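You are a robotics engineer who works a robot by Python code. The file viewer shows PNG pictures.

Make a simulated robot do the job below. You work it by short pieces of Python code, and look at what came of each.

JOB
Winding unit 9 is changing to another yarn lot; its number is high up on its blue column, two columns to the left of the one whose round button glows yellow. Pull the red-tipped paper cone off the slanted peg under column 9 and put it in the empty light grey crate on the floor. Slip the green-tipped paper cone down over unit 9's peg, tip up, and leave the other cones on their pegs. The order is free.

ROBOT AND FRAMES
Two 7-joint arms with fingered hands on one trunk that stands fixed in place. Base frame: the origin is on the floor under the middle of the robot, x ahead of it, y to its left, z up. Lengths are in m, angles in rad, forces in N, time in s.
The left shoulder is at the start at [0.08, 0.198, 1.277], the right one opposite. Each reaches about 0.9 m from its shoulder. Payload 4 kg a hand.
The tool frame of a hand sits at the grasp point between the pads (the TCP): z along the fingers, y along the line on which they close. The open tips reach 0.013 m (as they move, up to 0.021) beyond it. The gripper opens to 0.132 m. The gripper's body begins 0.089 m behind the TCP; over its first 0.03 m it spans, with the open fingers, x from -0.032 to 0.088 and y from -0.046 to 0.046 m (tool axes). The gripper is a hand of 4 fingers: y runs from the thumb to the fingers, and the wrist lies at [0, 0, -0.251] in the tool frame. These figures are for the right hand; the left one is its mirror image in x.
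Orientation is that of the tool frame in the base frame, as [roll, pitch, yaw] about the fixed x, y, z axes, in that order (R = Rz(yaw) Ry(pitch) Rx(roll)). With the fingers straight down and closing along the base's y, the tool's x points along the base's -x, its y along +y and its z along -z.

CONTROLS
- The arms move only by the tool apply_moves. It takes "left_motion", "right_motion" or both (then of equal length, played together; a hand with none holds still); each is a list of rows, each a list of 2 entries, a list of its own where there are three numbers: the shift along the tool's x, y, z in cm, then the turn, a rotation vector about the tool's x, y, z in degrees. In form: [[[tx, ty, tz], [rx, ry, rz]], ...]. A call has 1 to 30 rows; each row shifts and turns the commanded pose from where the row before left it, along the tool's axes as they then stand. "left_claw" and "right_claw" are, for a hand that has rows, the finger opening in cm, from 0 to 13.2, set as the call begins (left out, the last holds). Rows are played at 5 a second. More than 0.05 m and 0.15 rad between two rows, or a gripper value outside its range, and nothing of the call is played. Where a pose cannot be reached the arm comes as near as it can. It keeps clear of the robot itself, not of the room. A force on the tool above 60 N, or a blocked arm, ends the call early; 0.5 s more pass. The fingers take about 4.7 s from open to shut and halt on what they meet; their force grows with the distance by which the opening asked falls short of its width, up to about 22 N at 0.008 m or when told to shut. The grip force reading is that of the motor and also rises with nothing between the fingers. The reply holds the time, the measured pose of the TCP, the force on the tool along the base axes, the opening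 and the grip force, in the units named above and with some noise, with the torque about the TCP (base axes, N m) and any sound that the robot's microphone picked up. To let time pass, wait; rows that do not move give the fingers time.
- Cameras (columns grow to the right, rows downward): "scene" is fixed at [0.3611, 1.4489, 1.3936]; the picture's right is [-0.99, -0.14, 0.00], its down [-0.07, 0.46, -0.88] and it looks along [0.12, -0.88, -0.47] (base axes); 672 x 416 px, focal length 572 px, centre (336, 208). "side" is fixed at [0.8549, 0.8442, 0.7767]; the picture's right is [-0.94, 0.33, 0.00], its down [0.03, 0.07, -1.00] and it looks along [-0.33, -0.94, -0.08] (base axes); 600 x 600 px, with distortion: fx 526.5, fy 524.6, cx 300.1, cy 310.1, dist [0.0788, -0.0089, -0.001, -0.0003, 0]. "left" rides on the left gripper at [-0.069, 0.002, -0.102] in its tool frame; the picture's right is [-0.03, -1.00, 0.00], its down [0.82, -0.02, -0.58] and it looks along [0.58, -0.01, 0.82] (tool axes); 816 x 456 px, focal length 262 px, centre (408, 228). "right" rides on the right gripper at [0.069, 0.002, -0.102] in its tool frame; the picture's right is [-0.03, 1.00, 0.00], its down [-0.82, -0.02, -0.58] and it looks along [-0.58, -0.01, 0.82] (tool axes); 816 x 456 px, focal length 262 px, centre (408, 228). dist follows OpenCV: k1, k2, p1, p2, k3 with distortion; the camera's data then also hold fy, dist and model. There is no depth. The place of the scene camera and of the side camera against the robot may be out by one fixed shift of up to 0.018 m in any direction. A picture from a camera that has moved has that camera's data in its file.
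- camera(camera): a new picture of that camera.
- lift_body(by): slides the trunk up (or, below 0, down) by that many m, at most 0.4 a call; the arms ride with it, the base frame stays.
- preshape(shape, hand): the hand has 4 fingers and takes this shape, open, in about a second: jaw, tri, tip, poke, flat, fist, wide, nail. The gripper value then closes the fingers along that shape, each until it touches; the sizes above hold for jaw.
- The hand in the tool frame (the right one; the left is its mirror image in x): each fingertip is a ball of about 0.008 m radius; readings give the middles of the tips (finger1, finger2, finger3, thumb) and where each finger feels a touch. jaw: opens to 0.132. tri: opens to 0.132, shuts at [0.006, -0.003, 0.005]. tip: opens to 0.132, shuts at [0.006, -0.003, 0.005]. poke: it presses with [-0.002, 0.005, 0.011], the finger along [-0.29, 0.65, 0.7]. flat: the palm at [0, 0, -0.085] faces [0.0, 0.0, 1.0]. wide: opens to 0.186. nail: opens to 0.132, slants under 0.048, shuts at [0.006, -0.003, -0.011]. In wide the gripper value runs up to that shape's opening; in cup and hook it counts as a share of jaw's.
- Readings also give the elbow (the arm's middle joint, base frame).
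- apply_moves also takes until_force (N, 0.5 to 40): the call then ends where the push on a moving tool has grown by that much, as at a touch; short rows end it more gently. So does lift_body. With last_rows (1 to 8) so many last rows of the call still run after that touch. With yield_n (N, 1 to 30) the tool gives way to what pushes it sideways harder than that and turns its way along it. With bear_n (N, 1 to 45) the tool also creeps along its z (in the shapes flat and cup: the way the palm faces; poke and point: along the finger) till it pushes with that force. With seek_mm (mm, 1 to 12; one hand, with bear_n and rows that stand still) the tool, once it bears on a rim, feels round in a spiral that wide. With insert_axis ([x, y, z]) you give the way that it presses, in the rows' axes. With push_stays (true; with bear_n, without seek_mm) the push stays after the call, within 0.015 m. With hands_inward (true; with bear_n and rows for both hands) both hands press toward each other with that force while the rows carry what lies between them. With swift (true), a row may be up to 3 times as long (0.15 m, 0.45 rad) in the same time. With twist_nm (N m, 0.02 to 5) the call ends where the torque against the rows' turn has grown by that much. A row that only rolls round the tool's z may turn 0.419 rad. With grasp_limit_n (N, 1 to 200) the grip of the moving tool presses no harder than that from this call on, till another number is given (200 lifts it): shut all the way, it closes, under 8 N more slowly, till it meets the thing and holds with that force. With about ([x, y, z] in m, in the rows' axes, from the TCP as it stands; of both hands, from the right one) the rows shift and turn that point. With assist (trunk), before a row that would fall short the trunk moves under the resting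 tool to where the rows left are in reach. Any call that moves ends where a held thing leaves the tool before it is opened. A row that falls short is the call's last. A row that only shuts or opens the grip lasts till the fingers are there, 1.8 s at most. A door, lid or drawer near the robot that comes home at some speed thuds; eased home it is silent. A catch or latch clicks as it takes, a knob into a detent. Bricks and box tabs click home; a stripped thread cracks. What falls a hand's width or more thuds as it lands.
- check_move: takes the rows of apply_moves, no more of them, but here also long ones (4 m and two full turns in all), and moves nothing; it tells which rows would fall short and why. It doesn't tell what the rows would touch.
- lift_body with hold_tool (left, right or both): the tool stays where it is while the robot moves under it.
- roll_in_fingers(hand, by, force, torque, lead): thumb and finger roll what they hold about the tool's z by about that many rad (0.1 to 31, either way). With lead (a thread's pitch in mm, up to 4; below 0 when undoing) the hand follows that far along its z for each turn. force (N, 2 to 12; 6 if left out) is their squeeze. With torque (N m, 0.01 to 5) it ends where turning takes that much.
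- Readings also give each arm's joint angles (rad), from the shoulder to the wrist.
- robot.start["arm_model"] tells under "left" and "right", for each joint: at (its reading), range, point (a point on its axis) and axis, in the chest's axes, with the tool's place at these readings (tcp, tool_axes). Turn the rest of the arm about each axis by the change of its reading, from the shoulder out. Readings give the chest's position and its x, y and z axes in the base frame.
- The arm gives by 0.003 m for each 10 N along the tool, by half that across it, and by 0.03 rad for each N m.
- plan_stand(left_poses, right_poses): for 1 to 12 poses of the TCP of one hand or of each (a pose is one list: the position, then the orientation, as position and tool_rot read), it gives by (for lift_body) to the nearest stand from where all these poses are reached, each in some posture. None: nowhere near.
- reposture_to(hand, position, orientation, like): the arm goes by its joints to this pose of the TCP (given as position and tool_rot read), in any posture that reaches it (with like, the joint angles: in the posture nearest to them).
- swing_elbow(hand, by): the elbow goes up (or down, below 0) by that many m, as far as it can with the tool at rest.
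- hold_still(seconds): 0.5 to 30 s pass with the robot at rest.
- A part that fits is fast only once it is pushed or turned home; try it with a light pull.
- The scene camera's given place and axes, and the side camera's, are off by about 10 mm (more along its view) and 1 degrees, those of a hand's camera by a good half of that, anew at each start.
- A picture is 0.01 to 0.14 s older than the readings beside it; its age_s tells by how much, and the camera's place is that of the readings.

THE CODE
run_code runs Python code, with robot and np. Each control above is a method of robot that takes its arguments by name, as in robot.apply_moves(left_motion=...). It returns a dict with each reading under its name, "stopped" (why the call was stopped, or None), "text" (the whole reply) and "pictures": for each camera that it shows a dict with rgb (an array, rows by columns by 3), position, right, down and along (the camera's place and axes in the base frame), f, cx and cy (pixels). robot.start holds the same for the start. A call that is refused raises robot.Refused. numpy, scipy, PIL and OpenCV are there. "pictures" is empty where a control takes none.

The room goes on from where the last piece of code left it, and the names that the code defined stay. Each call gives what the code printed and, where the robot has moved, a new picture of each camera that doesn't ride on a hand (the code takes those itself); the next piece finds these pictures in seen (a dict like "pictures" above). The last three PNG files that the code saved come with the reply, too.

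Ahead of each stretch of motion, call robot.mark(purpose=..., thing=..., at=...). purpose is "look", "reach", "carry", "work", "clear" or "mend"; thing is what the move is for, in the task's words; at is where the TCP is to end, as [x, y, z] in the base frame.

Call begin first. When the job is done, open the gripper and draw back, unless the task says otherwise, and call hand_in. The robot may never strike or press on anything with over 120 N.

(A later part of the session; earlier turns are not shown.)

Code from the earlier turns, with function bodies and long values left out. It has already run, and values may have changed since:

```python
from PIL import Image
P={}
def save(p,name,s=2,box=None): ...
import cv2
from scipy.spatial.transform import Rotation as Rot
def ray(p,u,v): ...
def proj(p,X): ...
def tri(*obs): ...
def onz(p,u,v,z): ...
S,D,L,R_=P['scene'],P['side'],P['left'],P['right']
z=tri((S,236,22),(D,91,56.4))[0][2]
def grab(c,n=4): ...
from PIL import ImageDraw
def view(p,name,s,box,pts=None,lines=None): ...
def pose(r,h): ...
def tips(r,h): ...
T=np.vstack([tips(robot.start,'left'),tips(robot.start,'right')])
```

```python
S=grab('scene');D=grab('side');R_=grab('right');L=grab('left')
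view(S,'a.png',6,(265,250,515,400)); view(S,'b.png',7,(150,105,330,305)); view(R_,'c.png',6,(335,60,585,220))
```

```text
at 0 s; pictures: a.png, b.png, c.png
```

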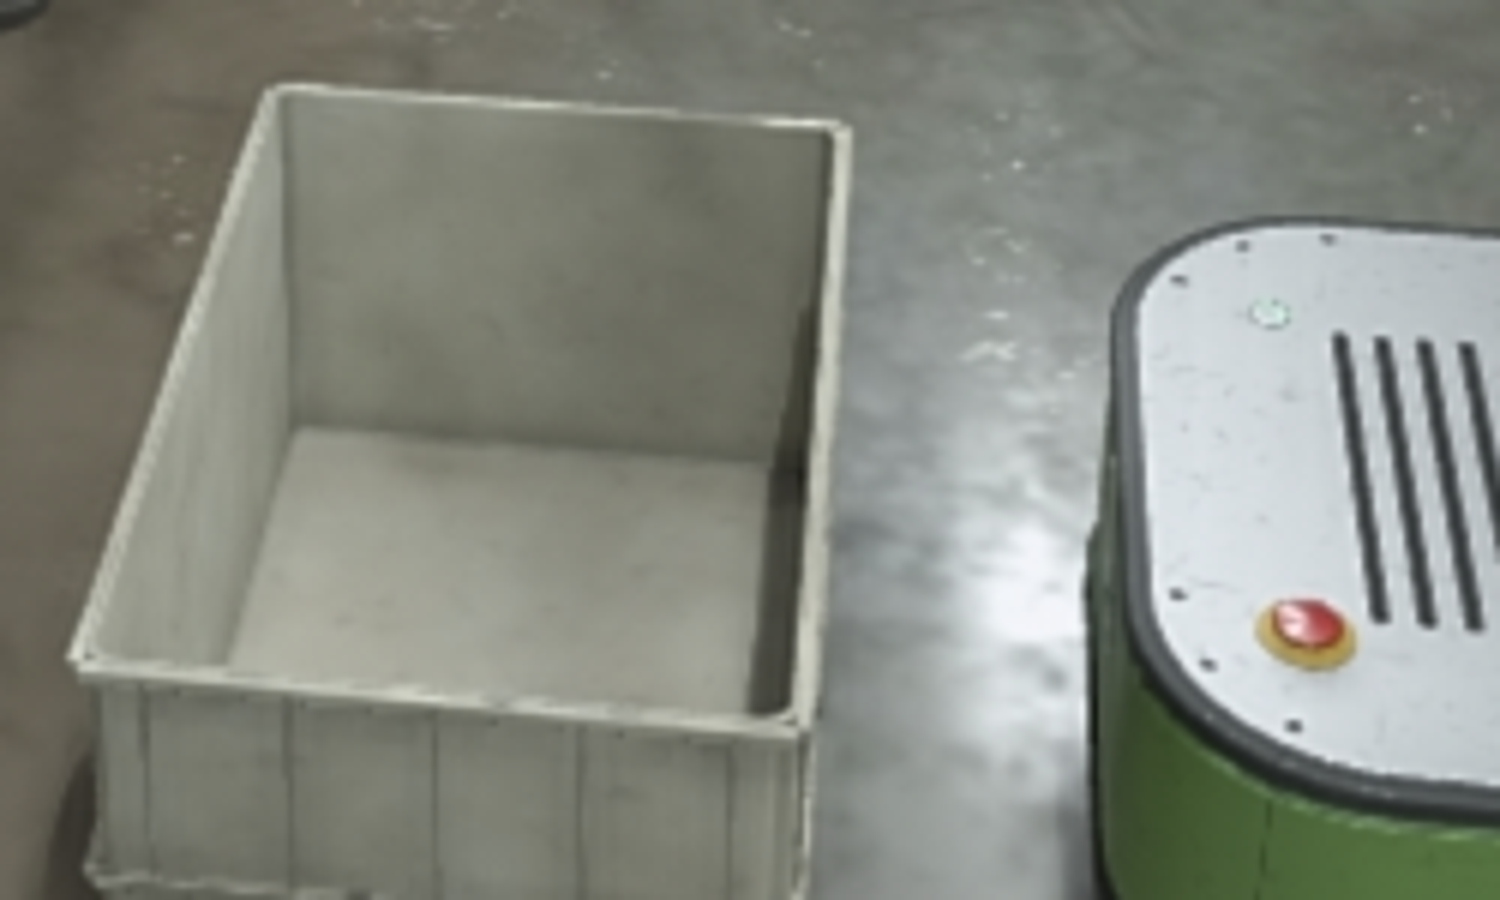

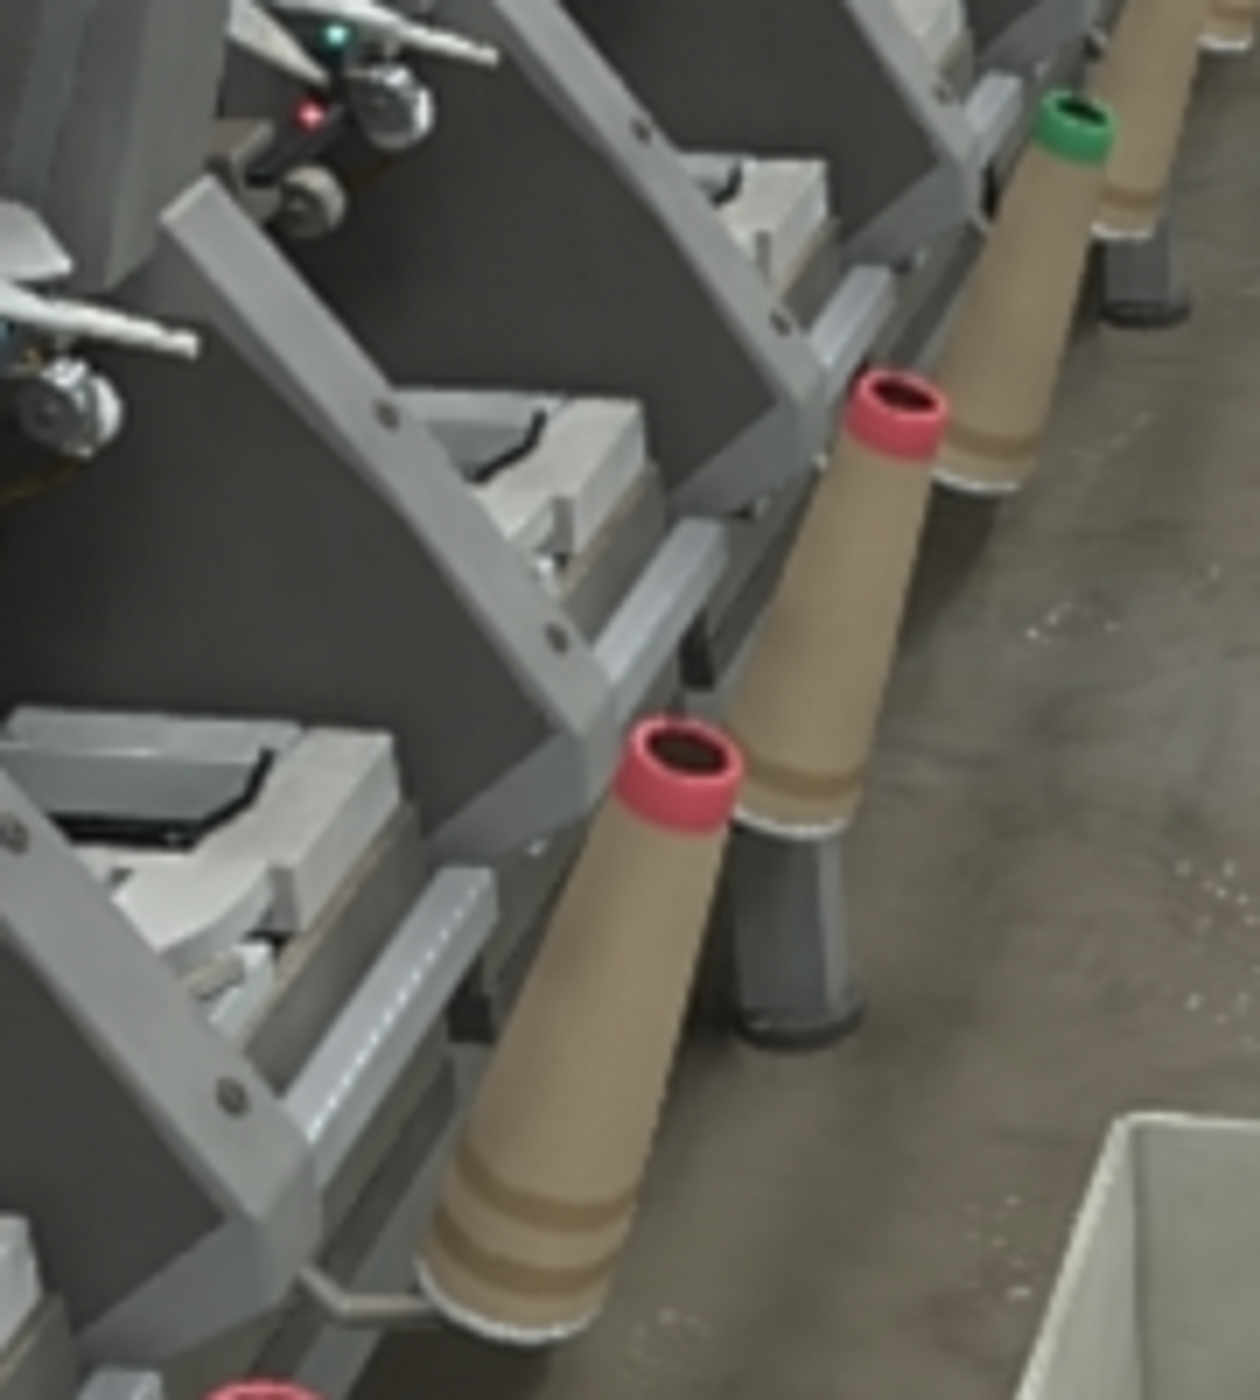

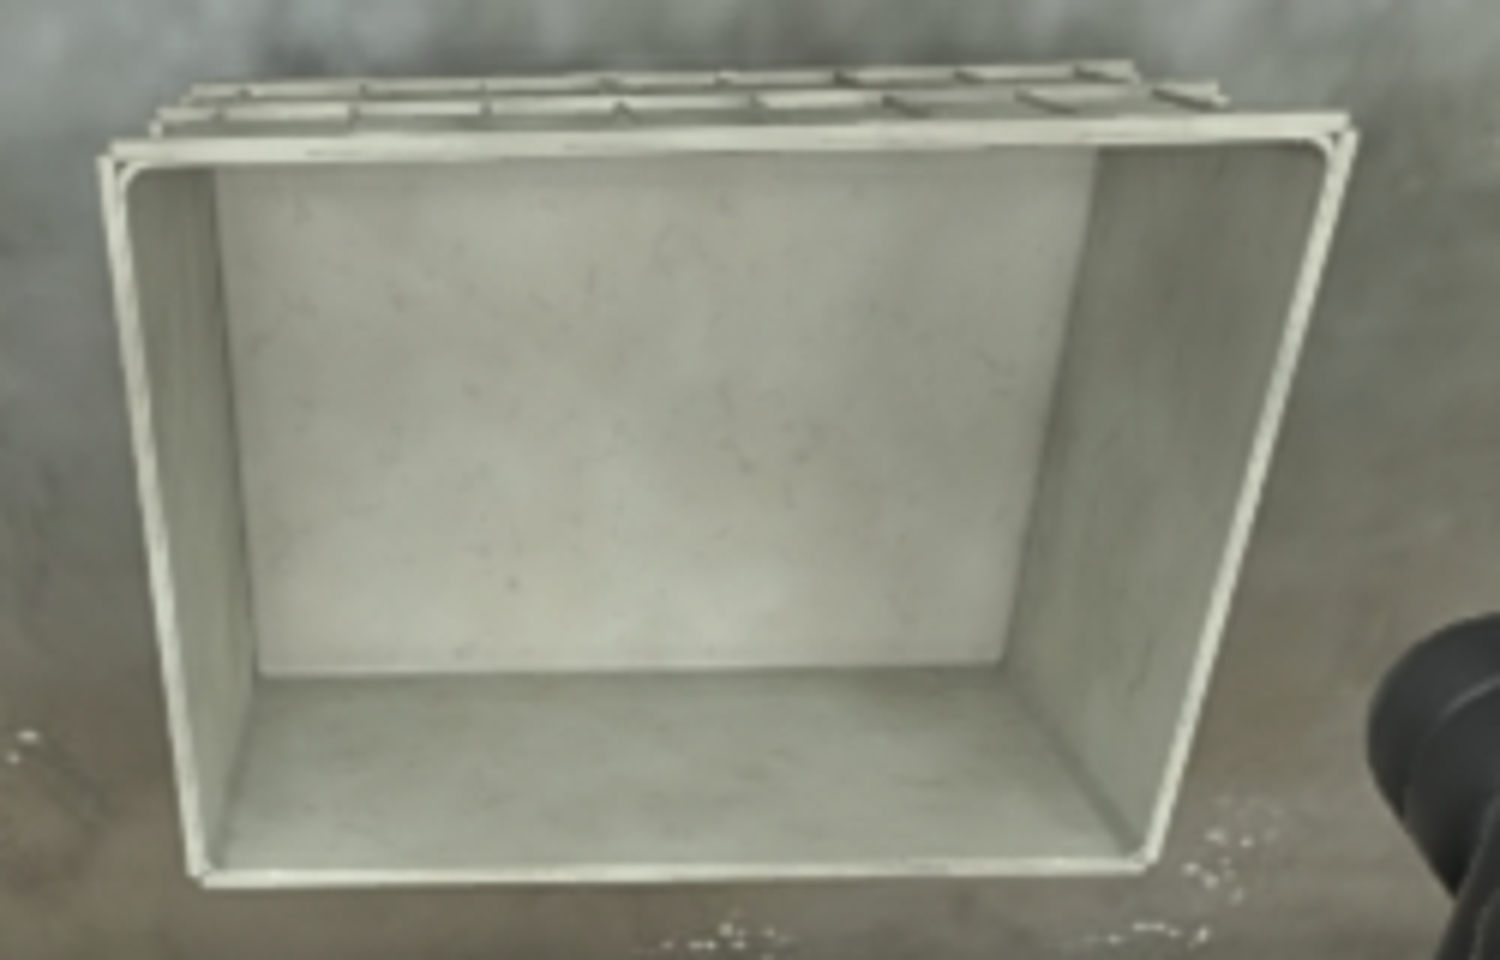

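```python
view(D,'a.png',9,(140,205,260,370)); view(L,'b.png',6,(355,30,595,180)); view(R_,'c.png',4,(460,290,816,456))
```

```text
at 0 s; pictures: a.png, b.png, c.png
```

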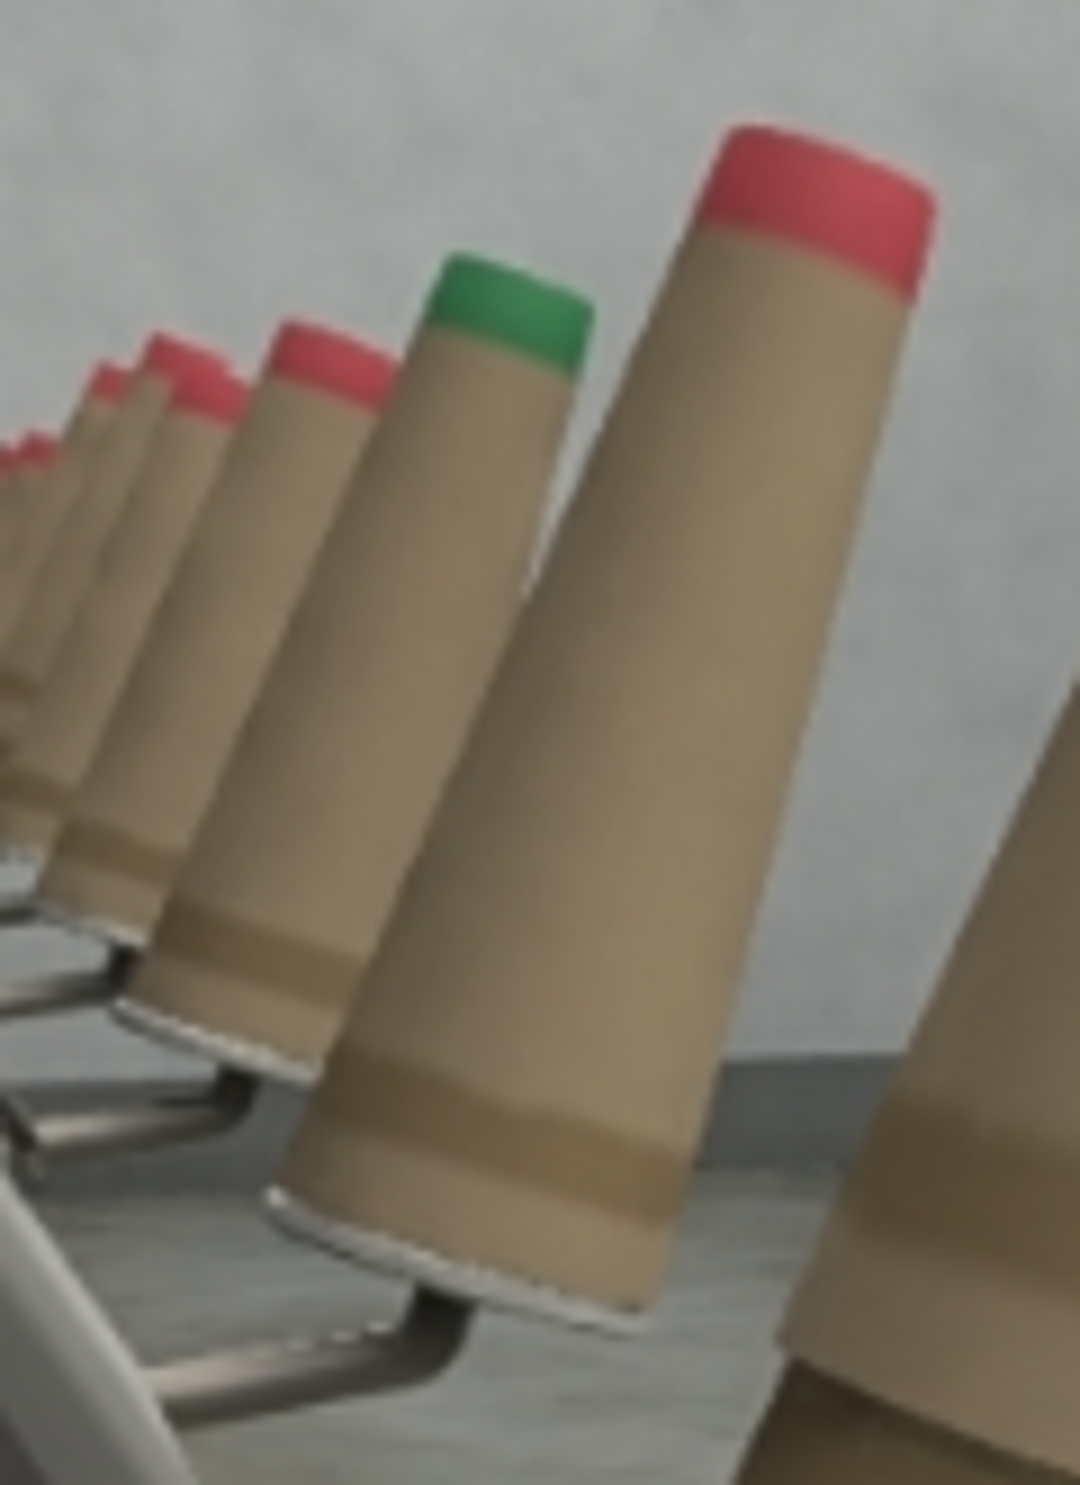

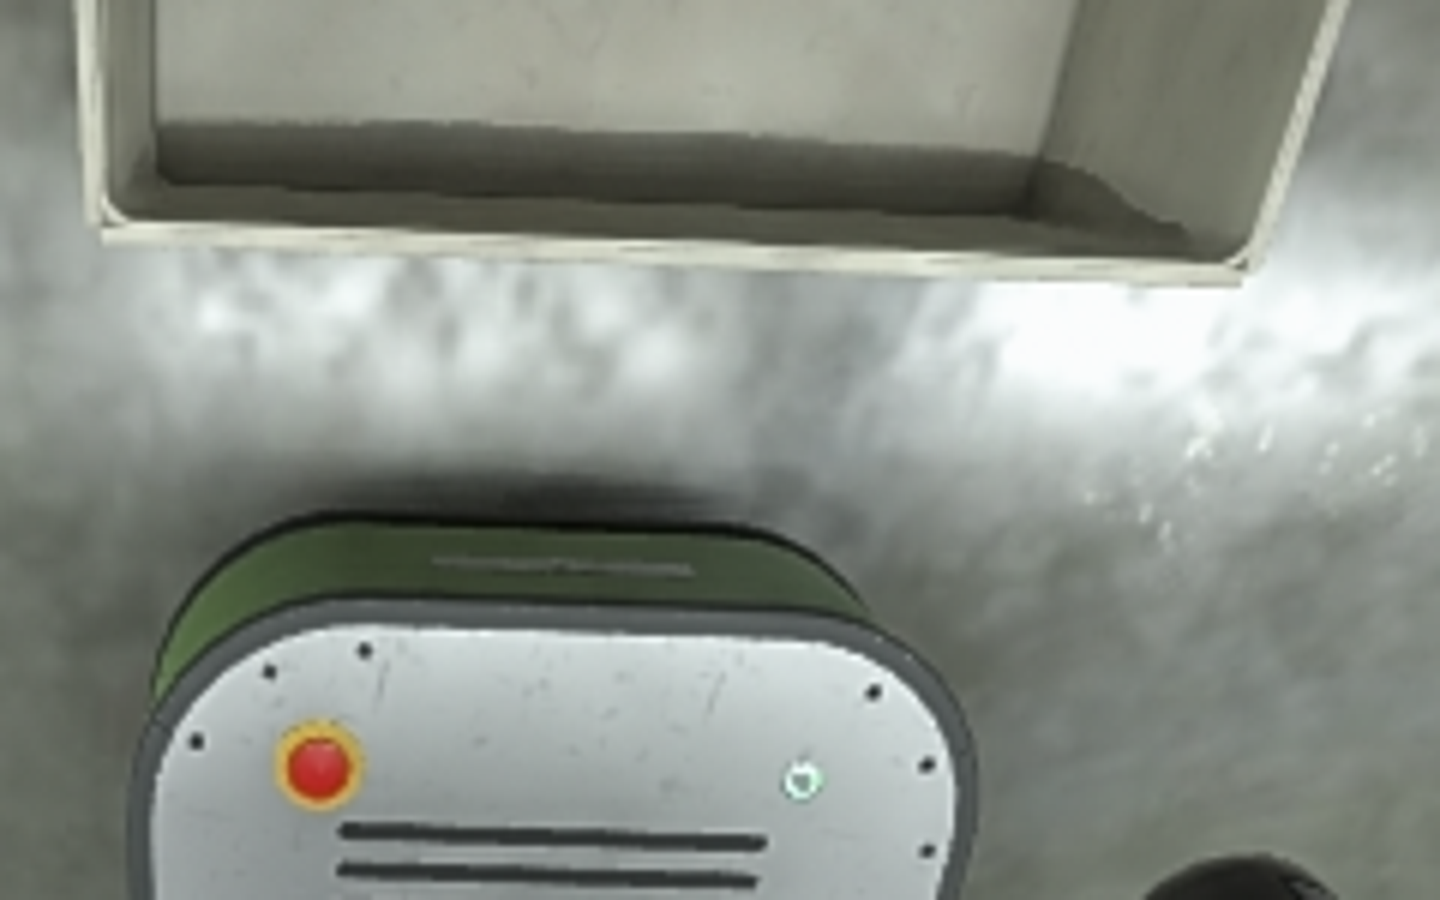

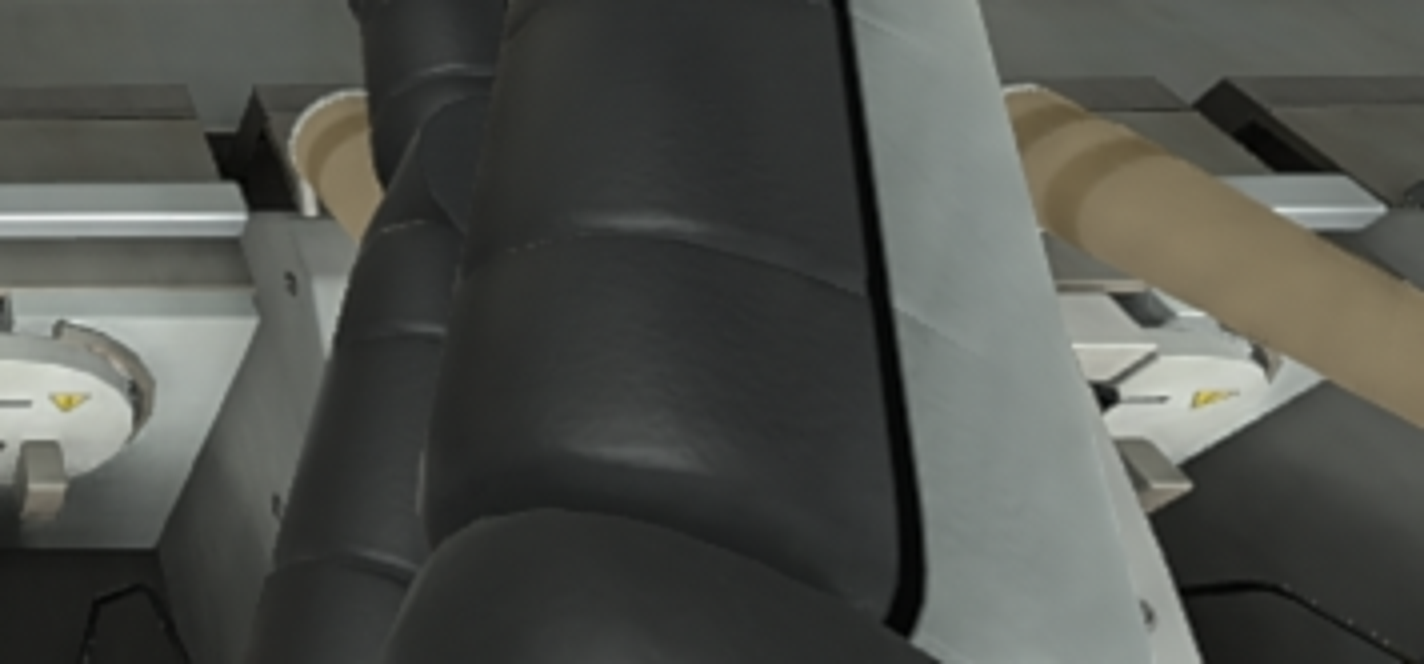

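```python
from scipy.optimize import least_squares
def adj(p,x):
    q=dict(p);Rr=Rot.from_rotvec(x[3:6]).as_matrix()
    q['position']=p['position']+x[:3]
    for k in ['right','down','along']: q[k]=Rr@p[k]
    return q
def Z(x0,y0,s): return lambda x,y:(x0+x/s,y0+y/s)
sa=Z(265,250,6);sb=Z(150,105,7);rc=Z(335,60,6);da=Z(140,205,9);lb=Z(355,30,6);rd=Z(460,290,4);df=Z(335,110,8);sf=Z(375,55,10);rg=Z(330,295,8)
cams={'S':S,'D':D,'L':L,'R':R_}
known=[('D',T[3],df(638,484)),('D',T[2],df(791,492)),('D',T[4],df(483,801)),('D',T[5],df(344,795)),('D',T[6],df(88,853)),('D',T[7],df(210,858)),('D',T[0],df(1100,332)),('D',T[1],df(1277,342)),
 ('S',T[0],sf(336,847)),('S',T[1],sf(503,854))]
lm={'gt':{'S':sb(1078,110),'D':da(524,279),'R':rg(364,888)},
 'rt':{'S':sb(902,392),'D':da(836,160)},
 'r2':{'S':sb(686,750),'D':(337.5,160)},
 'c1':{'S':sa(278,90),'R':rc(203,874),'D':(333,485)},
 'c2':{'S':sa(840,127),'R':rc(115,160),'L':lb(1243,268)},
 'c3':{'S':sa(797,722),'R':rc(1340,130),'L':lb(103,222)},
 'c4':{'S':sa(84,660),'R':rc(1143,860)},
 'f1':{'S':sa(297,427),'R':rc(258,678)},
 'led':{'S':sa(1270,313),'L':lb(802,780),'D':(456.5,498.5)},
 'b1':{'S':sa(1178,594),'L':lb(364,651)},'b2':{'S':sa(1208,664),'L':lb(269,671)},'b3':{'S':sa(1294,726),'L':lb(197,741)},
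 'b4':{'S':sa(1179,280),'L':lb(874,692)},'b5':{'S':sa(1243,246),'L':lb(927,765)},'b6':{'S':sa(1328,239),'L':lb(928,851)},
 'k1':{'S':sb(558,636),'R':rd(291,283)},'k2':{'S':sb(387,413),'R':rd(277,505)},'k3':{'S':sb(641,130),'R':(389.7,443)},'k4':{'S':sb(782,321),'R':rg(500,673)},'k5':{'S':sb(12,836),'R':rd(1146,613)},
 'y':{'S':(265.8,5.4),'D':(96.6,110)},'bl':{'S':(236.3,22),'D':(91.5,56.4)}}
names=list(lm);ci={k:i for i,k in enumerate(cams)}
X0=np.array([tri(*[(cams[c],*uv) for c,uv in lm[n].items()])[0] for n in names])
def res(x):
    cs={k:adj(cams[k],x[6*i:6*i+6]) for k,i in ci.items()};X=x[24:].reshape(-1,3);r=[]
    for c,Xk,uv in known: r+=list((proj(cs[c],Xk)[0]-uv)/0.7)
    for n,Xn in zip(names,X):
        for c,uv in lm[n].items(): r+=list((proj(cs[c],Xn)[0]-uv)/0.5)
    for k,i in ci.items():
        sp,sr=(0.012,0.015) if k in 'SD' else (0.004,0.008)
        r+=list(x[6*i:6*i+3]/sp)+list(x[6*i+3:6*i+6]/sr)
    g=dict(zip(names,X))
    r+=[(g['c1'][2]-g[k][2])/0.002 for k in ['c2','c3','c4']]+[(g['gt'][2]-g['rt'][2])/0.001,(g['y'][2]-g['bl'][2])/0.002]+[(g['b1'][2]-g['b%d'%k][2])/0.002 for k in range(2,7)]
    return np.array(r)
sol=least_squares(res,np.r_[np.zeros(24),X0.ravel()],loss='soft_l1')
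print(sol.cost,np.abs(sol.fun).max());print(sol.x[:24].reshape(4,6))
G=dict(zip(names,sol.x[24:].reshape(-1,3)))
cov=np.linalg.inv(sol.jac.T@sol.jac);sd=np.sqrt(np.diag(cov))[24:].reshape(-1,3)
for n,s in zip(names,sd): print(n,G[n],s)
CX={k:sol.x[6*i:6*i+6] for k,i in ci.items()}
Sa,Da,La,Ra=[adj(cams[k],CX[k]) for k in 'SDLR']
def ony(p,u,v,y):
    o,d=ray(p,u,v);return o+d*(y-o[1])/d[1]
b=ony(Da,*da(462,1250),G['rt'][1]);print('red base',b,np.linalg.norm(G['rt']-b),(G['rt']-b)/np.linalg.norm(G['rt']-b))
print('widths',np.linalg.norm(ony(Da,*da(273,1188),G['rt'][1])-ony(Da,*da(652,1312),G['rt'][1])),np.linalg.norm(ony(Da,*da(732,122),G['rt'][1])-ony(Da,*da(940,198),G['rt'][1])))
```

```text
363.00787531357906 263.7128253806068
[[ 0.0095 -0.0252 -0.0129 -0.0089 -0.0073  0.0013]
 [ 0.0005  0.0005 -0.0023  0.0077  0.0038 -0.0012]
 [-0.0005  0.0003  0.0088 -0.0046  0.0034  0.006 ]
 [-0.     -0.0001 -0.0012 -0.0007  0.007   0.0012]]
gt [ 0.7007 -0.1856  0.8302] [0.0024 0.004  0.0026]
rt [0.7021 0.1323 0.831 ] [0.0028 0.0038 0.0025]
r2 [0.6882 0.4555 0.8565] [0.0034 0.0033 0.0026]
c1 [ 0.6874 -0.2626  0.2728] [0.0245 0.0069 0.0063]
c2 [ 0.3747 -0.2631  0.2722] [0.0042 0.0056 0.0063]
c3 [0.3768 0.2258 0.2709] [0.0042 0.0041 0.0059]
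c4 [0.7102 0.2263 0.2684] [0.005  0.0049 0.0067]
f1 [ 0.7011 -0.2594  0.0225] [0.0061 0.0075 0.0096]
led [ 0.1385 -0.1284  0.254 ] [0.0049 0.0052 0.0053]
b1 [0.1997 0.1057 0.2618] [0.0044 0.0041 0.0063]
b2 [0.1883 0.1525 0.2615] [0.0045 0.0041 0.0063]
b3 [0.1518 0.1887 0.2615] [0.0046 0.0041 0.0063]
b4 [ 0.1864 -0.1512  0.262 ] [0.0047 0.0052 0.0064]
b5 [ 0.1497 -0.1876  0.2621] [0.0049 0.0054 0.0065]
b6 [ 0.1027 -0.2003  0.2622] [0.0052 0.0055 0.0065]
k1 [0.8467 0.1166 0.6942] [0.0041 0.0044 0.0048]
k2 [0.9133 0.0966 0.7703] [0.0043 0.0044 0.0043]
k3 [ 0.8924 -0.1794  0.8168] [0.0039 0.0047 0.0036]
k4 [ 0.834  -0.1751  0.7323] [0.0037 0.0046 0.0036]
k5 [0.8939 0.4594 0.8195] [0.0049 0.0052 0.005 ]
y [ 0.8761 -0.4806  1.1178] [0.0034 0.0093 0.0039]
bl [ 0.875  -0.1541  1.1179] [0.0037 0.0055 0.0037]
red base [0.7594 0.1323 0.6676] 0.17320670549487016 [-0.3309  0.      0.9437]
widths 0.059345804839647374 0.033175394090535514
at 0 s; pictures: none, as the robot has not moved
```

```python
lm['c2']['D']=lm['c1'].pop('D'); lm.pop('k1'); lm.pop('k2')
names=list(lm)
X0=np.array([tri(*[(cams[c],*uv) for c,uv in lm[n].items()])[0] for n in names])
sol=least_squares(res,np.r_[np.zeros(24),X0.ravel()],loss='soft_l1')
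print(sol.cost,np.abs(sol.fun).max());print(sol.x[:24].reshape(4,6))
G=dict(zip(names,sol.x[24:].reshape(-1,3)))
for n in names: print(n,G[n])
CX={k:sol.x[6*i:6*i+6] for k,i in ci.items()}
Sa,Da,La,Ra=[adj(cams[k],CX[k]) for k in 'SDLR']
b=ony(Da,*da(462,1250),G['rt'][1]);print('red base',b,np.linalg.norm(G['rt']-b),(G['rt']-b)/np.linalg.norm(G['rt']-b))
def unit(v): v=np.array(v,float);return v/np.linalg.norm(v)
ax=unit(G['rt']-b)
def circ(c,a,r,n=40):
    u=unit(np.cross(a,[0,1,0.01]));v=np.cross(a,u);t=np.linspace(0,2*np.pi,n)
    return c+r*(np.outer(np.cos(t),u)+np.outer(np.sin(t),v))
def conel(t,a,Lc=0.173): return [circ(t,a,0.0165),circ(t-a*Lc,a,0.0295)]
ls=conel(G['gt'],ax)+conel(G['rt'],ax)
view(Ra,'a.png',5,(330,295,640,425),lines=ls);view(Da,'b.png',6,(140,205,260,370),lines=ls);view(Sa,'c.png',7,(240,105,330,235),lines=ls)
def frame(z,xh):
    z=unit(z);x=unit(np.array(xh)-z*np.dot(xh,z));return np.stack([x,np.cross(z,x),z],1)
def P6(p,R): return [float(v) for v in p]+[float(v) for v in Rot.from_matrix(R).as_euler('xyz')]
Rax=frame(-ax,[-1,0,0])
gr=G['rt']-0.04*ax;gg=G['gt']-0.04*ax
print(robot.plan_stand(left_poses=[P6(gr,Rax),P6(gr+0.18*ax,Rax)])['text'])
print(robot.plan_stand(right_poses=[P6(gg,Rax),P6(gg+0.18*ax,Rax)])['text'])
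print(robot.plan_stand(right_poses=[P6(gr,Rax),P6(gr+0.18*ax,Rax)])['text'])
print(robot.plan_stand(left_poses=[P6([0.54,0.08,0.15],frame([0,0,-1],[-1,0,0]))])['text'])
```

```text
7.572004134469844 1.8647343561216805
[[ 0.003  -0.0117 -0.003  -0.0045 -0.0164  0.0024]
 [ 0.0108  0.0029 -0.0064  0.0023  0.001  -0.0081]
 [ 0.0011  0.0003  0.0075 -0.004  -0.0024  0.0055]
 [ 0.0013 -0.0006 -0.0024 -0.0056  0.0029  0.0004]]
gt [ 0.7033 -0.1872  0.8307]
rt [0.7063 0.1316 0.831 ]
r2 [0.6932 0.4542 0.8553]
c1 [ 0.7181 -0.2721  0.2568]
c2 [ 0.3804 -0.2702  0.2563]
c3 [0.3823 0.2267 0.2576]
c4 [0.7208 0.2262 0.2567]
f1 [ 0.7144 -0.2677  0.0051]
led [ 0.1427 -0.1264  0.2511]
b1 [0.2026 0.1056 0.2483]
b2 [0.1911 0.1531 0.2483]
b3 [0.1541 0.1898 0.2482]
b4 [ 0.1893 -0.1545  0.2483]
b5 [ 0.1522 -0.1912  0.2483]
b6 [ 0.1047 -0.2039  0.2482]
k3 [ 0.899  -0.1817  0.8171]
k4 [ 0.841  -0.1777  0.7315]
k5 [0.9016 0.4614 0.8175]
y [ 0.8766 -0.4785  1.1218]
bl [ 0.8778 -0.1571  1.122 ]
red base [0.7646 0.1316 0.6667] 0.17432942250717787 [-0.3344 -0.      0.9424]
by: -0.2
by: -0.2
by: None
by: -0.6
at 0 s; pictures: scene, side, a.png, b.png, c.png
```

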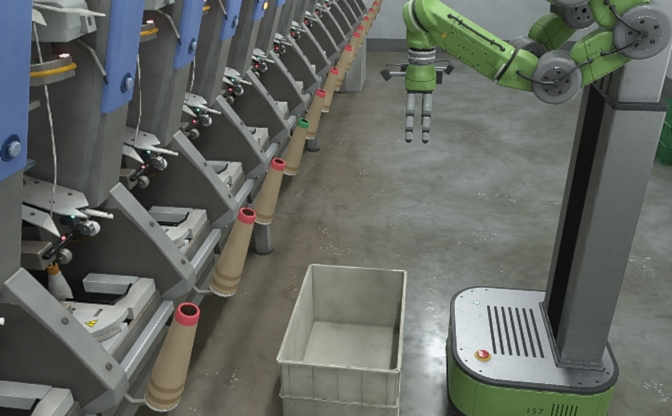

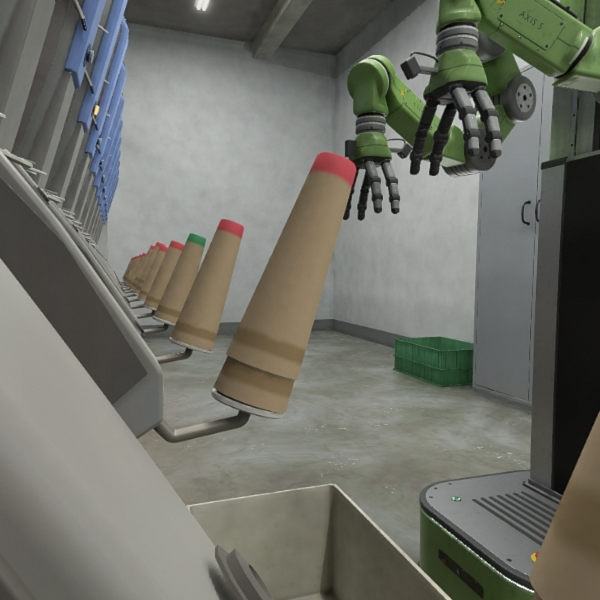

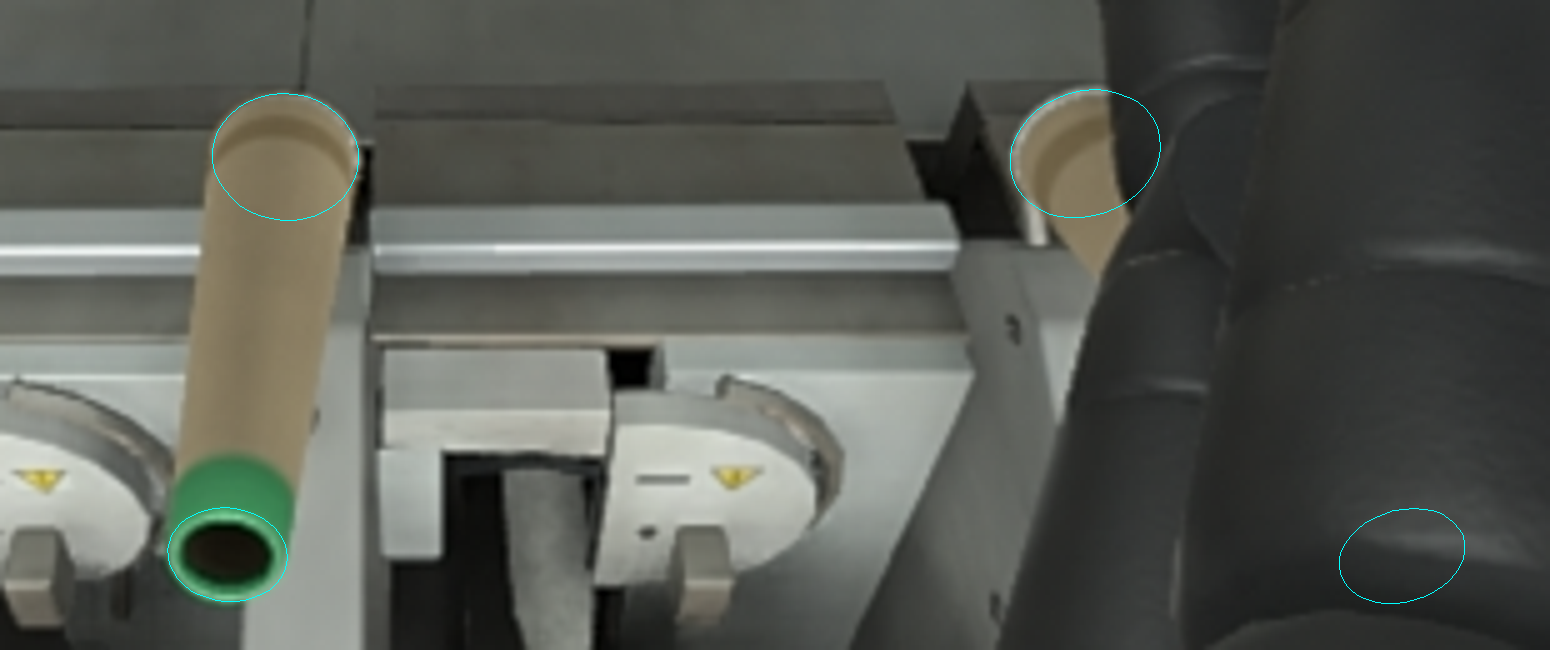

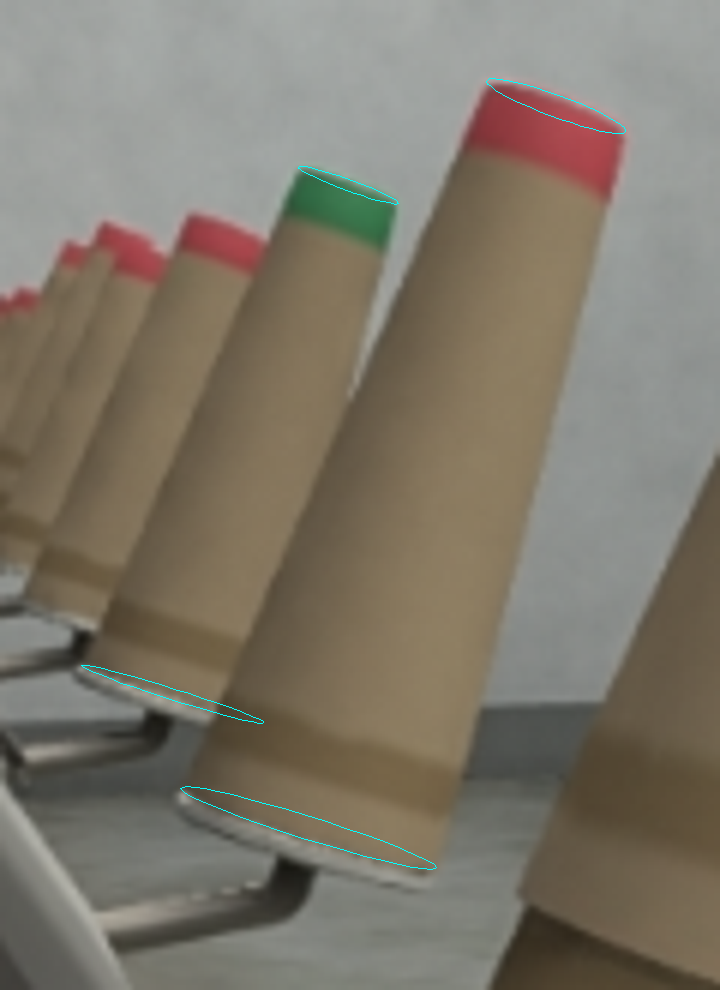

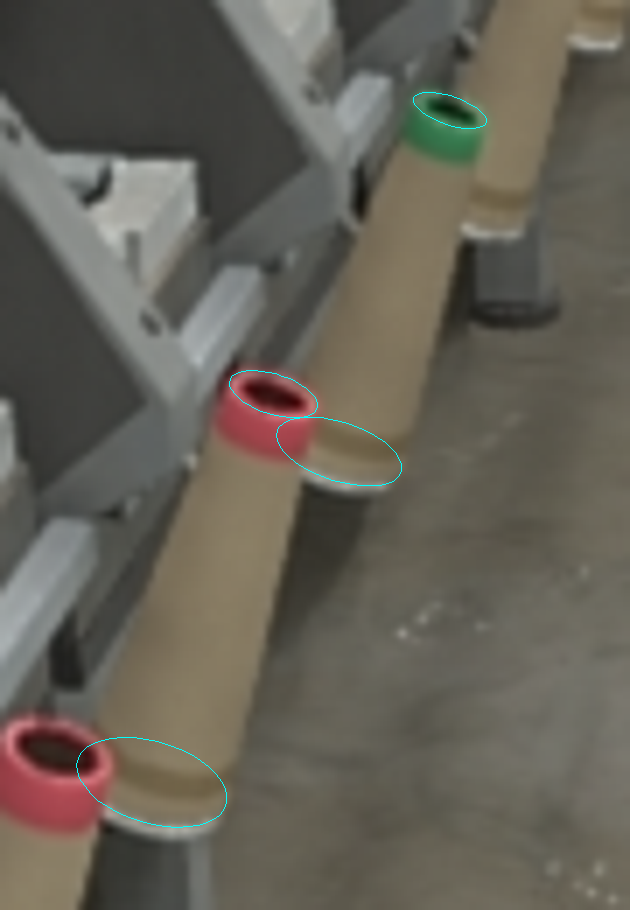

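```python
AM=robot.start['arm_model']
def fk(h,q,chest):
    m=AM[h];Rr=np.eye(3);t=np.zeros(3);pts=[]
    for i in range(7):
        p=np.array(m['point'][i]);a=unit(m['axis'][i]);pts.append(Rr@p+t+chest)
        Ri=Rot.from_rotvec(a*(q[i]-m['at'][i])).as_matrix()
        t=t+Rr@(p-Ri@p);Rr=Rr@Ri
    return Rr@np.array(m['tcp'])+t+chest,Rr@np.array(m['tool_axes']).T,np.array(pts)
def ik(h,p,R,q0,chest):
    rg_=np.array(AM[h]['range']);q0=np.clip(q0,rg_[:,0]+1e-4,rg_[:,1]-1e-4)
    def f(q):
        a,B,_=fk(h,q,chest);return np.r_[(a-p),0.3*Rot.from_matrix(B@R.T).as_rotvec(),0.002*(q-q0)]
    s=least_squares(f,q0,bounds=(rg_[:,0],rg_[:,1]));return s.x,np.linalg.norm(s.fun[:3]),np.linalg.norm(s.fun[3:6])/0.3
def rows_from(p,R,poses):
    out=[]
    for p2,R2 in poses:
        out.append([[float(v) for v in R.T@(p2-p)*100],[float(v) for v in np.degrees(Rot.from_matrix(R.T@R2).as_rotvec())]]);p,R=p2,R2
    return out
def lin(p,R,p2,R2,n):
    w=Rot.from_matrix(R.T@R2).as_rotvec()
    return [(p+(p2-p)*s,R@Rot.from_rotvec(w*s).as_matrix()) for s in np.arange(1,n+1)/n]
st=robot.start
pl,Rl=pose(st,'left');pr,Rr_=pose(st,'right')
def lean(deg,side=0): return Rot.from_rotvec(np.radians(side)*unit([0.9424,0,0.3344])).as_matrix()@Rot.from_rotvec([0,-np.radians(deg),0]).as_matrix()@Rax
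def chain(h,way,dz,q=None,p=None,R=None):
    chest=np.array(st['chest position'])+[0,0,dz]
    if q is None: q=np.array(st[h+'_joint angles']);p,R=pose(st,h);p=p+[0,0,dz]
    for p2,R2 in way:
        for a,B in lin(p,R,p2,R2,6): q,e1,e2=ik(h,a,B,q,chest)
        p,R=p2,R2;print('  ',h,p2.round(3),q.round(2),round(e1,4),round(e2,3))
for dz in [0,-0.15]:
  print(dz)
  chain('left',[(gr+0.08*ax,Rax),(gr,Rax),(gr+0.18*ax,Rax)],dz)
  for ln in [0,10,15,20]:
    print(' lean',ln);Rg=lean(ln)
    chain('right',[(gg+0.08*ax,Rg),(gg,Rg),(gg+0.18*ax,Rg),(gr+0.18*ax,Rg),(gr,Rg)],dz)
print(robot.check_move(left_motion=rows_from(pl,Rl,[(gr+0.08*ax,Rax),(gr,Rax),(gr+0.18*ax,Rax)]))['text'])
Rg=lean(12)
print(robot.check_move(right_motion=rows_from(pr,Rr_,[(gg+0.08*ax,Rg),(gg,Rg),(gg+0.18*ax,Rg)]))['text'])
```

```text
0
   left [0.693 0.132 0.869] [-0.13  0.42  0.57  0.84  2.54  1.8  -2.01] 0.0 0.0
   left [0.72  0.132 0.793] [-0.12  0.63  0.28  0.64  2.68  1.45 -1.86] 0.0 0.0
   left [0.66  0.132 0.963] [-0.13  0.29  0.87  0.93  2.34  2.17 -2.21] 0.0 0.0
 lean 0
   right [ 0.69  -0.187  0.868] [-0.02  0.42  0.5   0.95  2.55  1.85  1.  ] 0.0 0.0
   right [ 0.717 -0.187  0.793] [-0.02  0.61  0.25  0.74  2.7   1.49  1.16] 0.0 0.0
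   right [ 0.657 -0.187  0.963] [-0.02  0.29  0.79  1.04  2.34  2.23  0.79] 0.0 0.0
   right [0.66  0.132 0.963] [-0.59  0.83  0.37  0.69  2.32  1.96  1.48] 0.0 0.0
   right [0.72  0.132 0.793] [-0.53  1.19 -0.21  0.33  2.64  1.12  1.88] 0.0315 0.066
 lean 10
   right [ 0.69  -0.187  0.868] [-0.02  0.25  0.53  1.12  2.63  1.66  1.09] 0.0 0.0
   right [ 0.717 -0.187  0.793] [-0.02  0.41  0.33  0.92  2.75  1.34  1.21] 0.0 0.0
   right [ 0.657 -0.187  0.963] [-0.02  0.14  0.78  1.24  2.45  2.03  0.91] 0.0 0.0
   right [0.66  0.132 0.963] [-0.62  0.63  0.47  0.85  2.26  1.86  1.55] 0.0 0.0
   right [0.72  0.132 0.793] [-0.56  1.15 -0.21  0.33  2.53  0.97  2.05] 0.015 0.028
 lean 15
   right [ 0.69  -0.187  0.868] [-0.02  0.18  0.53  1.19  2.67  1.55  1.13] 0.0 0.0
   right [ 0.717 -0.187  0.793] [-0.02  0.33  0.34  0.99  2.79  1.24  1.25] 0.0 0.0
   right [ 0.657 -0.187  0.963] [-0.02  0.08  0.77  1.33  2.51  1.92  0.97] 0.0 0.0
   right [0.66  0.132 0.963] [-0.64  0.55  0.5   0.93  2.24  1.79  1.6 ] 0.0 0.0
   right [0.72  0.132 0.793] [-0.58  1.13 -0.21  0.33  2.45  0.9   2.17] 0.008 0.014
 lean 20
   right [ 0.69  -0.187  0.868] [-0.02  0.12  0.52  1.26  2.72  1.43  1.18] 0.0 0.0
   right [ 0.717 -0.187  0.793] [-0.02  0.27  0.34  1.05  2.82  1.13  1.29] 0.0 0.0
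   right [ 0.657 -0.187  0.963] [-0.02  0.02  0.74  1.41  2.57  1.79  1.03] 0.0 0.0
   right [0.66  0.132 0.963] [-0.66  0.49  0.51  0.99  2.21  1.71  1.66] 0.0 0.0
   right [0.72  0.132 0.793] [-0.6   1.1  -0.21  0.33  2.35  0.83  2.3 ] 0.0023 0.004
-0.15
   left [0.693 0.132 0.869] [-0.13  0.52  0.79  0.82  2.29  2.25 -2.27] 0.0 0.0
   left [0.72  0.132 0.793] [-0.12  0.59  0.56  0.78  2.46  1.95 -2.1 ] 0.0 0.0
   left [0.66  0.132 0.963] [-0.13  0.5   1.12  0.66  2.07  2.55 -2.49] 0.0 0.0
 lean 0
   right [ 0.69  -0.187  0.868] [-0.02  0.51  0.75  0.91  2.29  2.3   0.74] 0.0 0.0
   right [ 0.717 -0.187  0.793] [-0.02  0.58  0.52  0.87  2.47  2.    0.92] 0.0 0.0
   right [ 0.657 -0.187  0.963] [-0.02  0.48  1.11  0.73  2.06  2.62  0.51] 0.0 0.0
   right [0.66  0.132 0.963] [-0.59  1.05  0.47  0.6   2.1   2.31  1.23] 0.0 0.0
   right [0.72  0.132 0.793] [-0.53  1.42 -0.21  0.33  2.54  1.47  1.71] 0.0037 0.009
 lean 10
   right [ 0.69  -0.187  0.868] [-0.02  0.34  0.77  1.12  2.4   2.13  0.85] 0.0 0.0
   right [ 0.717 -0.187  0.793] [-0.02  0.39  0.58  1.06  2.55  1.84  1.01] 0.0 0.0
   right [ 0.657 -0.187  0.963] [-0.02  0.32  1.07  1.03  2.17  2.46  0.63] 0.0 0.0
   right [0.66  0.132 0.963] [-0.62  0.83  0.62  0.76  2.06  2.21  1.29] 0.0 0.0
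   right [0.72  0.132 0.793] [-0.57  0.96  0.17  0.62  2.4   1.57  1.68] 0.0 0.0
 lean 15
   right [ 0.69  -0.187  0.868] [-0.02  0.27  0.76  1.22  2.45  2.03  0.91] 0.0 0.0
   right [ 0.717 -0.187  0.793] [-0.02  0.32  0.58  1.15  2.6   1.74  1.05] 0.0 0.0
   right [ 0.657 -0.187  0.963] [-0.02  0.26  1.04  1.16  2.24  2.37  0.7 ] 0.0 0.0
   right [0.66  0.132 0.963] [-0.64  0.74  0.66  0.84  2.05  2.14  1.33] 0.0 0.0
   right [0.72  0.132 0.793] [-0.58  0.84  0.24  0.71  2.36  1.53  1.72] 0.0 0.0
 lean 20
   right [ 0.69  -0.187  0.868] [-0.02  0.2   0.75  1.31  2.51  1.91  0.97] 0.0 0.0
   right [ 0.717 -0.187  0.793] [-0.02  0.25  0.58  1.22  2.64  1.63  1.1 ] 0.0 0.0
   right [ 0.657 -0.187  0.963] [-0.02  0.19  1.01  1.28  2.31  2.26  0.77] 0.0 0.0
   right [0.66  0.132 0.963] [-0.66  0.66  0.68  0.92  2.04  2.06  1.37] 0.0 0.0
   right [0.72  0.132 0.793] [-0.6   0.74  0.29  0.78  2.33  1.47  1.76] 0.0 0.0
every row is in reach
left fingertips at the last pose, as now bent (base frame): [[0.676, 0.207, 0.965], [0.642, 0.207, 0.953], [0.643, 0.059, 0.953], [0.677, 0.059, 0.965]]
every row is in reach
right fingertips at the last pose, as now bent (base frame): [[0.643, -0.113, 0.95], [0.674, -0.114, 0.969], [0.674, -0.262, 0.969], [0.643, -0.261, 0.95]]
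at 0 s; pictures: scene, side
```

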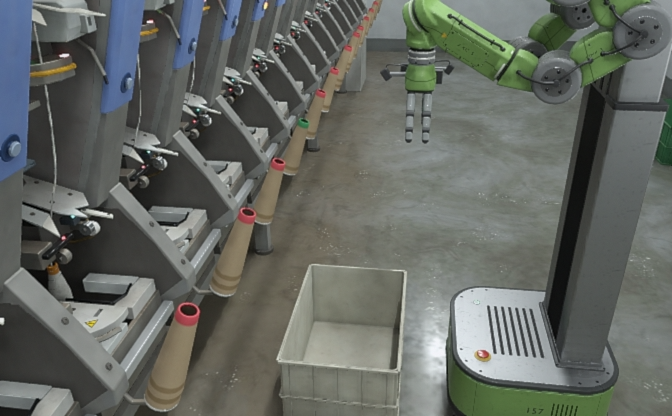

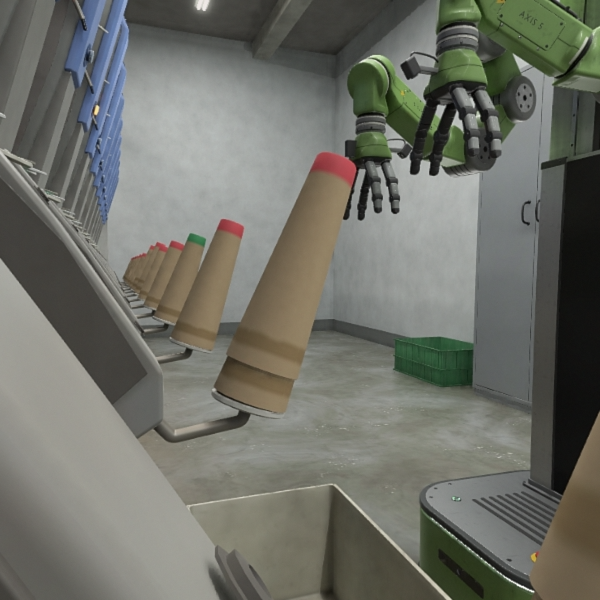

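```python
from math import comb
def ease(n,a=0.25):
    t=(np.arange(n)+0.5)/n;v=np.minimum(1,np.minimum(t,1-t)/a)**0.8;s=np.cumsum(v);return s/s[-1]
def bez(cp,m=200):
    cp=np.array(cp);k=len(cp)-1;t=np.linspace(0,1,m)[:,None]
    return sum(comb(k,i)*t**i*(1-t)**(k-i)*cp[i] for i in range(k+1))
def along(curve,R,R2,n,r0=0,r1=1):
    d=np.r_[0,np.cumsum(np.linalg.norm(np.diff(curve,axis=0),axis=1))];d/=d[-1]
    w=Rot.from_matrix(R.T@R2).as_rotvec();out=[]
    for s in ease(n):
        out.append((np.array([np.interp(s,d,curve[:,i]) for i in range(3)]),R@Rot.from_rotvec(w*np.clip((s-r0)/(r1-r0),0,1)).as_matrix()))
    return out
def show(r,h):
    print('stopped',r['stopped'])
    for l in r['text'].split('\n'):
        if not l.startswith('right' if h=='left' else 'left'): print(l)
fl=lambda v:[round(float(x),4) for x in v]
pre=G['rt']+0.04*ax
rows=rows_from(pl,Rl,along(bez([pl,pre+0.07*ax+[-0.04,0,0],pre]),Rl,Rax,13))
print(robot.check_move(left_motion=rows)['text'])
robot.mark(purpose='reach',thing='red-tipped paper cone on unit 9 peg',at=fl(G['rt']-0.045*ax))
r=robot.apply_moves(left_motion=rows,left_claw=7.5);show(r,'left')
L1=grab('left');D1=grab('side');S1=grab('scene');r1=r
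Tl=tips(r,'left')
view(adj(D1,CX['D']),'a.png',6,(160,110,320,280),pts=Tl,lines=ls);view(adj(S1,CX['S']),'b.png',8,(240,80,340,200),pts=Tl,lines=ls);view(L1,'c.png',3,(208,0,608,400),pts=Tl,lines=ls)
```

```text
every row is in reach
left fingertips at the last pose, as now bent (base frame): [[0.71, 0.207, 0.87], [0.676, 0.207, 0.858], [0.676, 0.059, 0.858], [0.71, 0.059, 0.87]]
stopped None
time: 3.7
left_position: [0.6906, 0.1324, 0.869]
left_tool_rot: [3.14, 0.341, -3.139]
left_contact_force: [0.5, 0.1, -0.4]
left_torque: [0.0, -0.03, -0.03]
left_gripper_width: 0.0737
left_gripper_force: 0.1
left_shape: jaw
left_fingertips: [[-0.0171, 0.0446, 0.0047], [0.018, 0.0451, 0.0051], [0.0176, -0.0442, 0.0047], [-0.0182, -0.0448, 0.0055]]
left_joint angles: [-0.126, 0.353, 0.726, 0.735, 2.543, 1.778, -1.998]
left_elbow: [0.3027, 0.1703, 1.0657]
left joints allow a turn about the tool's z of: [1.047, -5.061]
trunk travel left (down, up): [-0.687, 0.153]
chest position: [0.0016, -0.0001, 1.2734]
chest axes: [[1.0, 0.0, -0.0022], [0.0, 1.0, 0.0001], [0.0022, -0.0001, 1.0]]
at 4 s; pictures: scene, side, a.png, b.png, c.png
```

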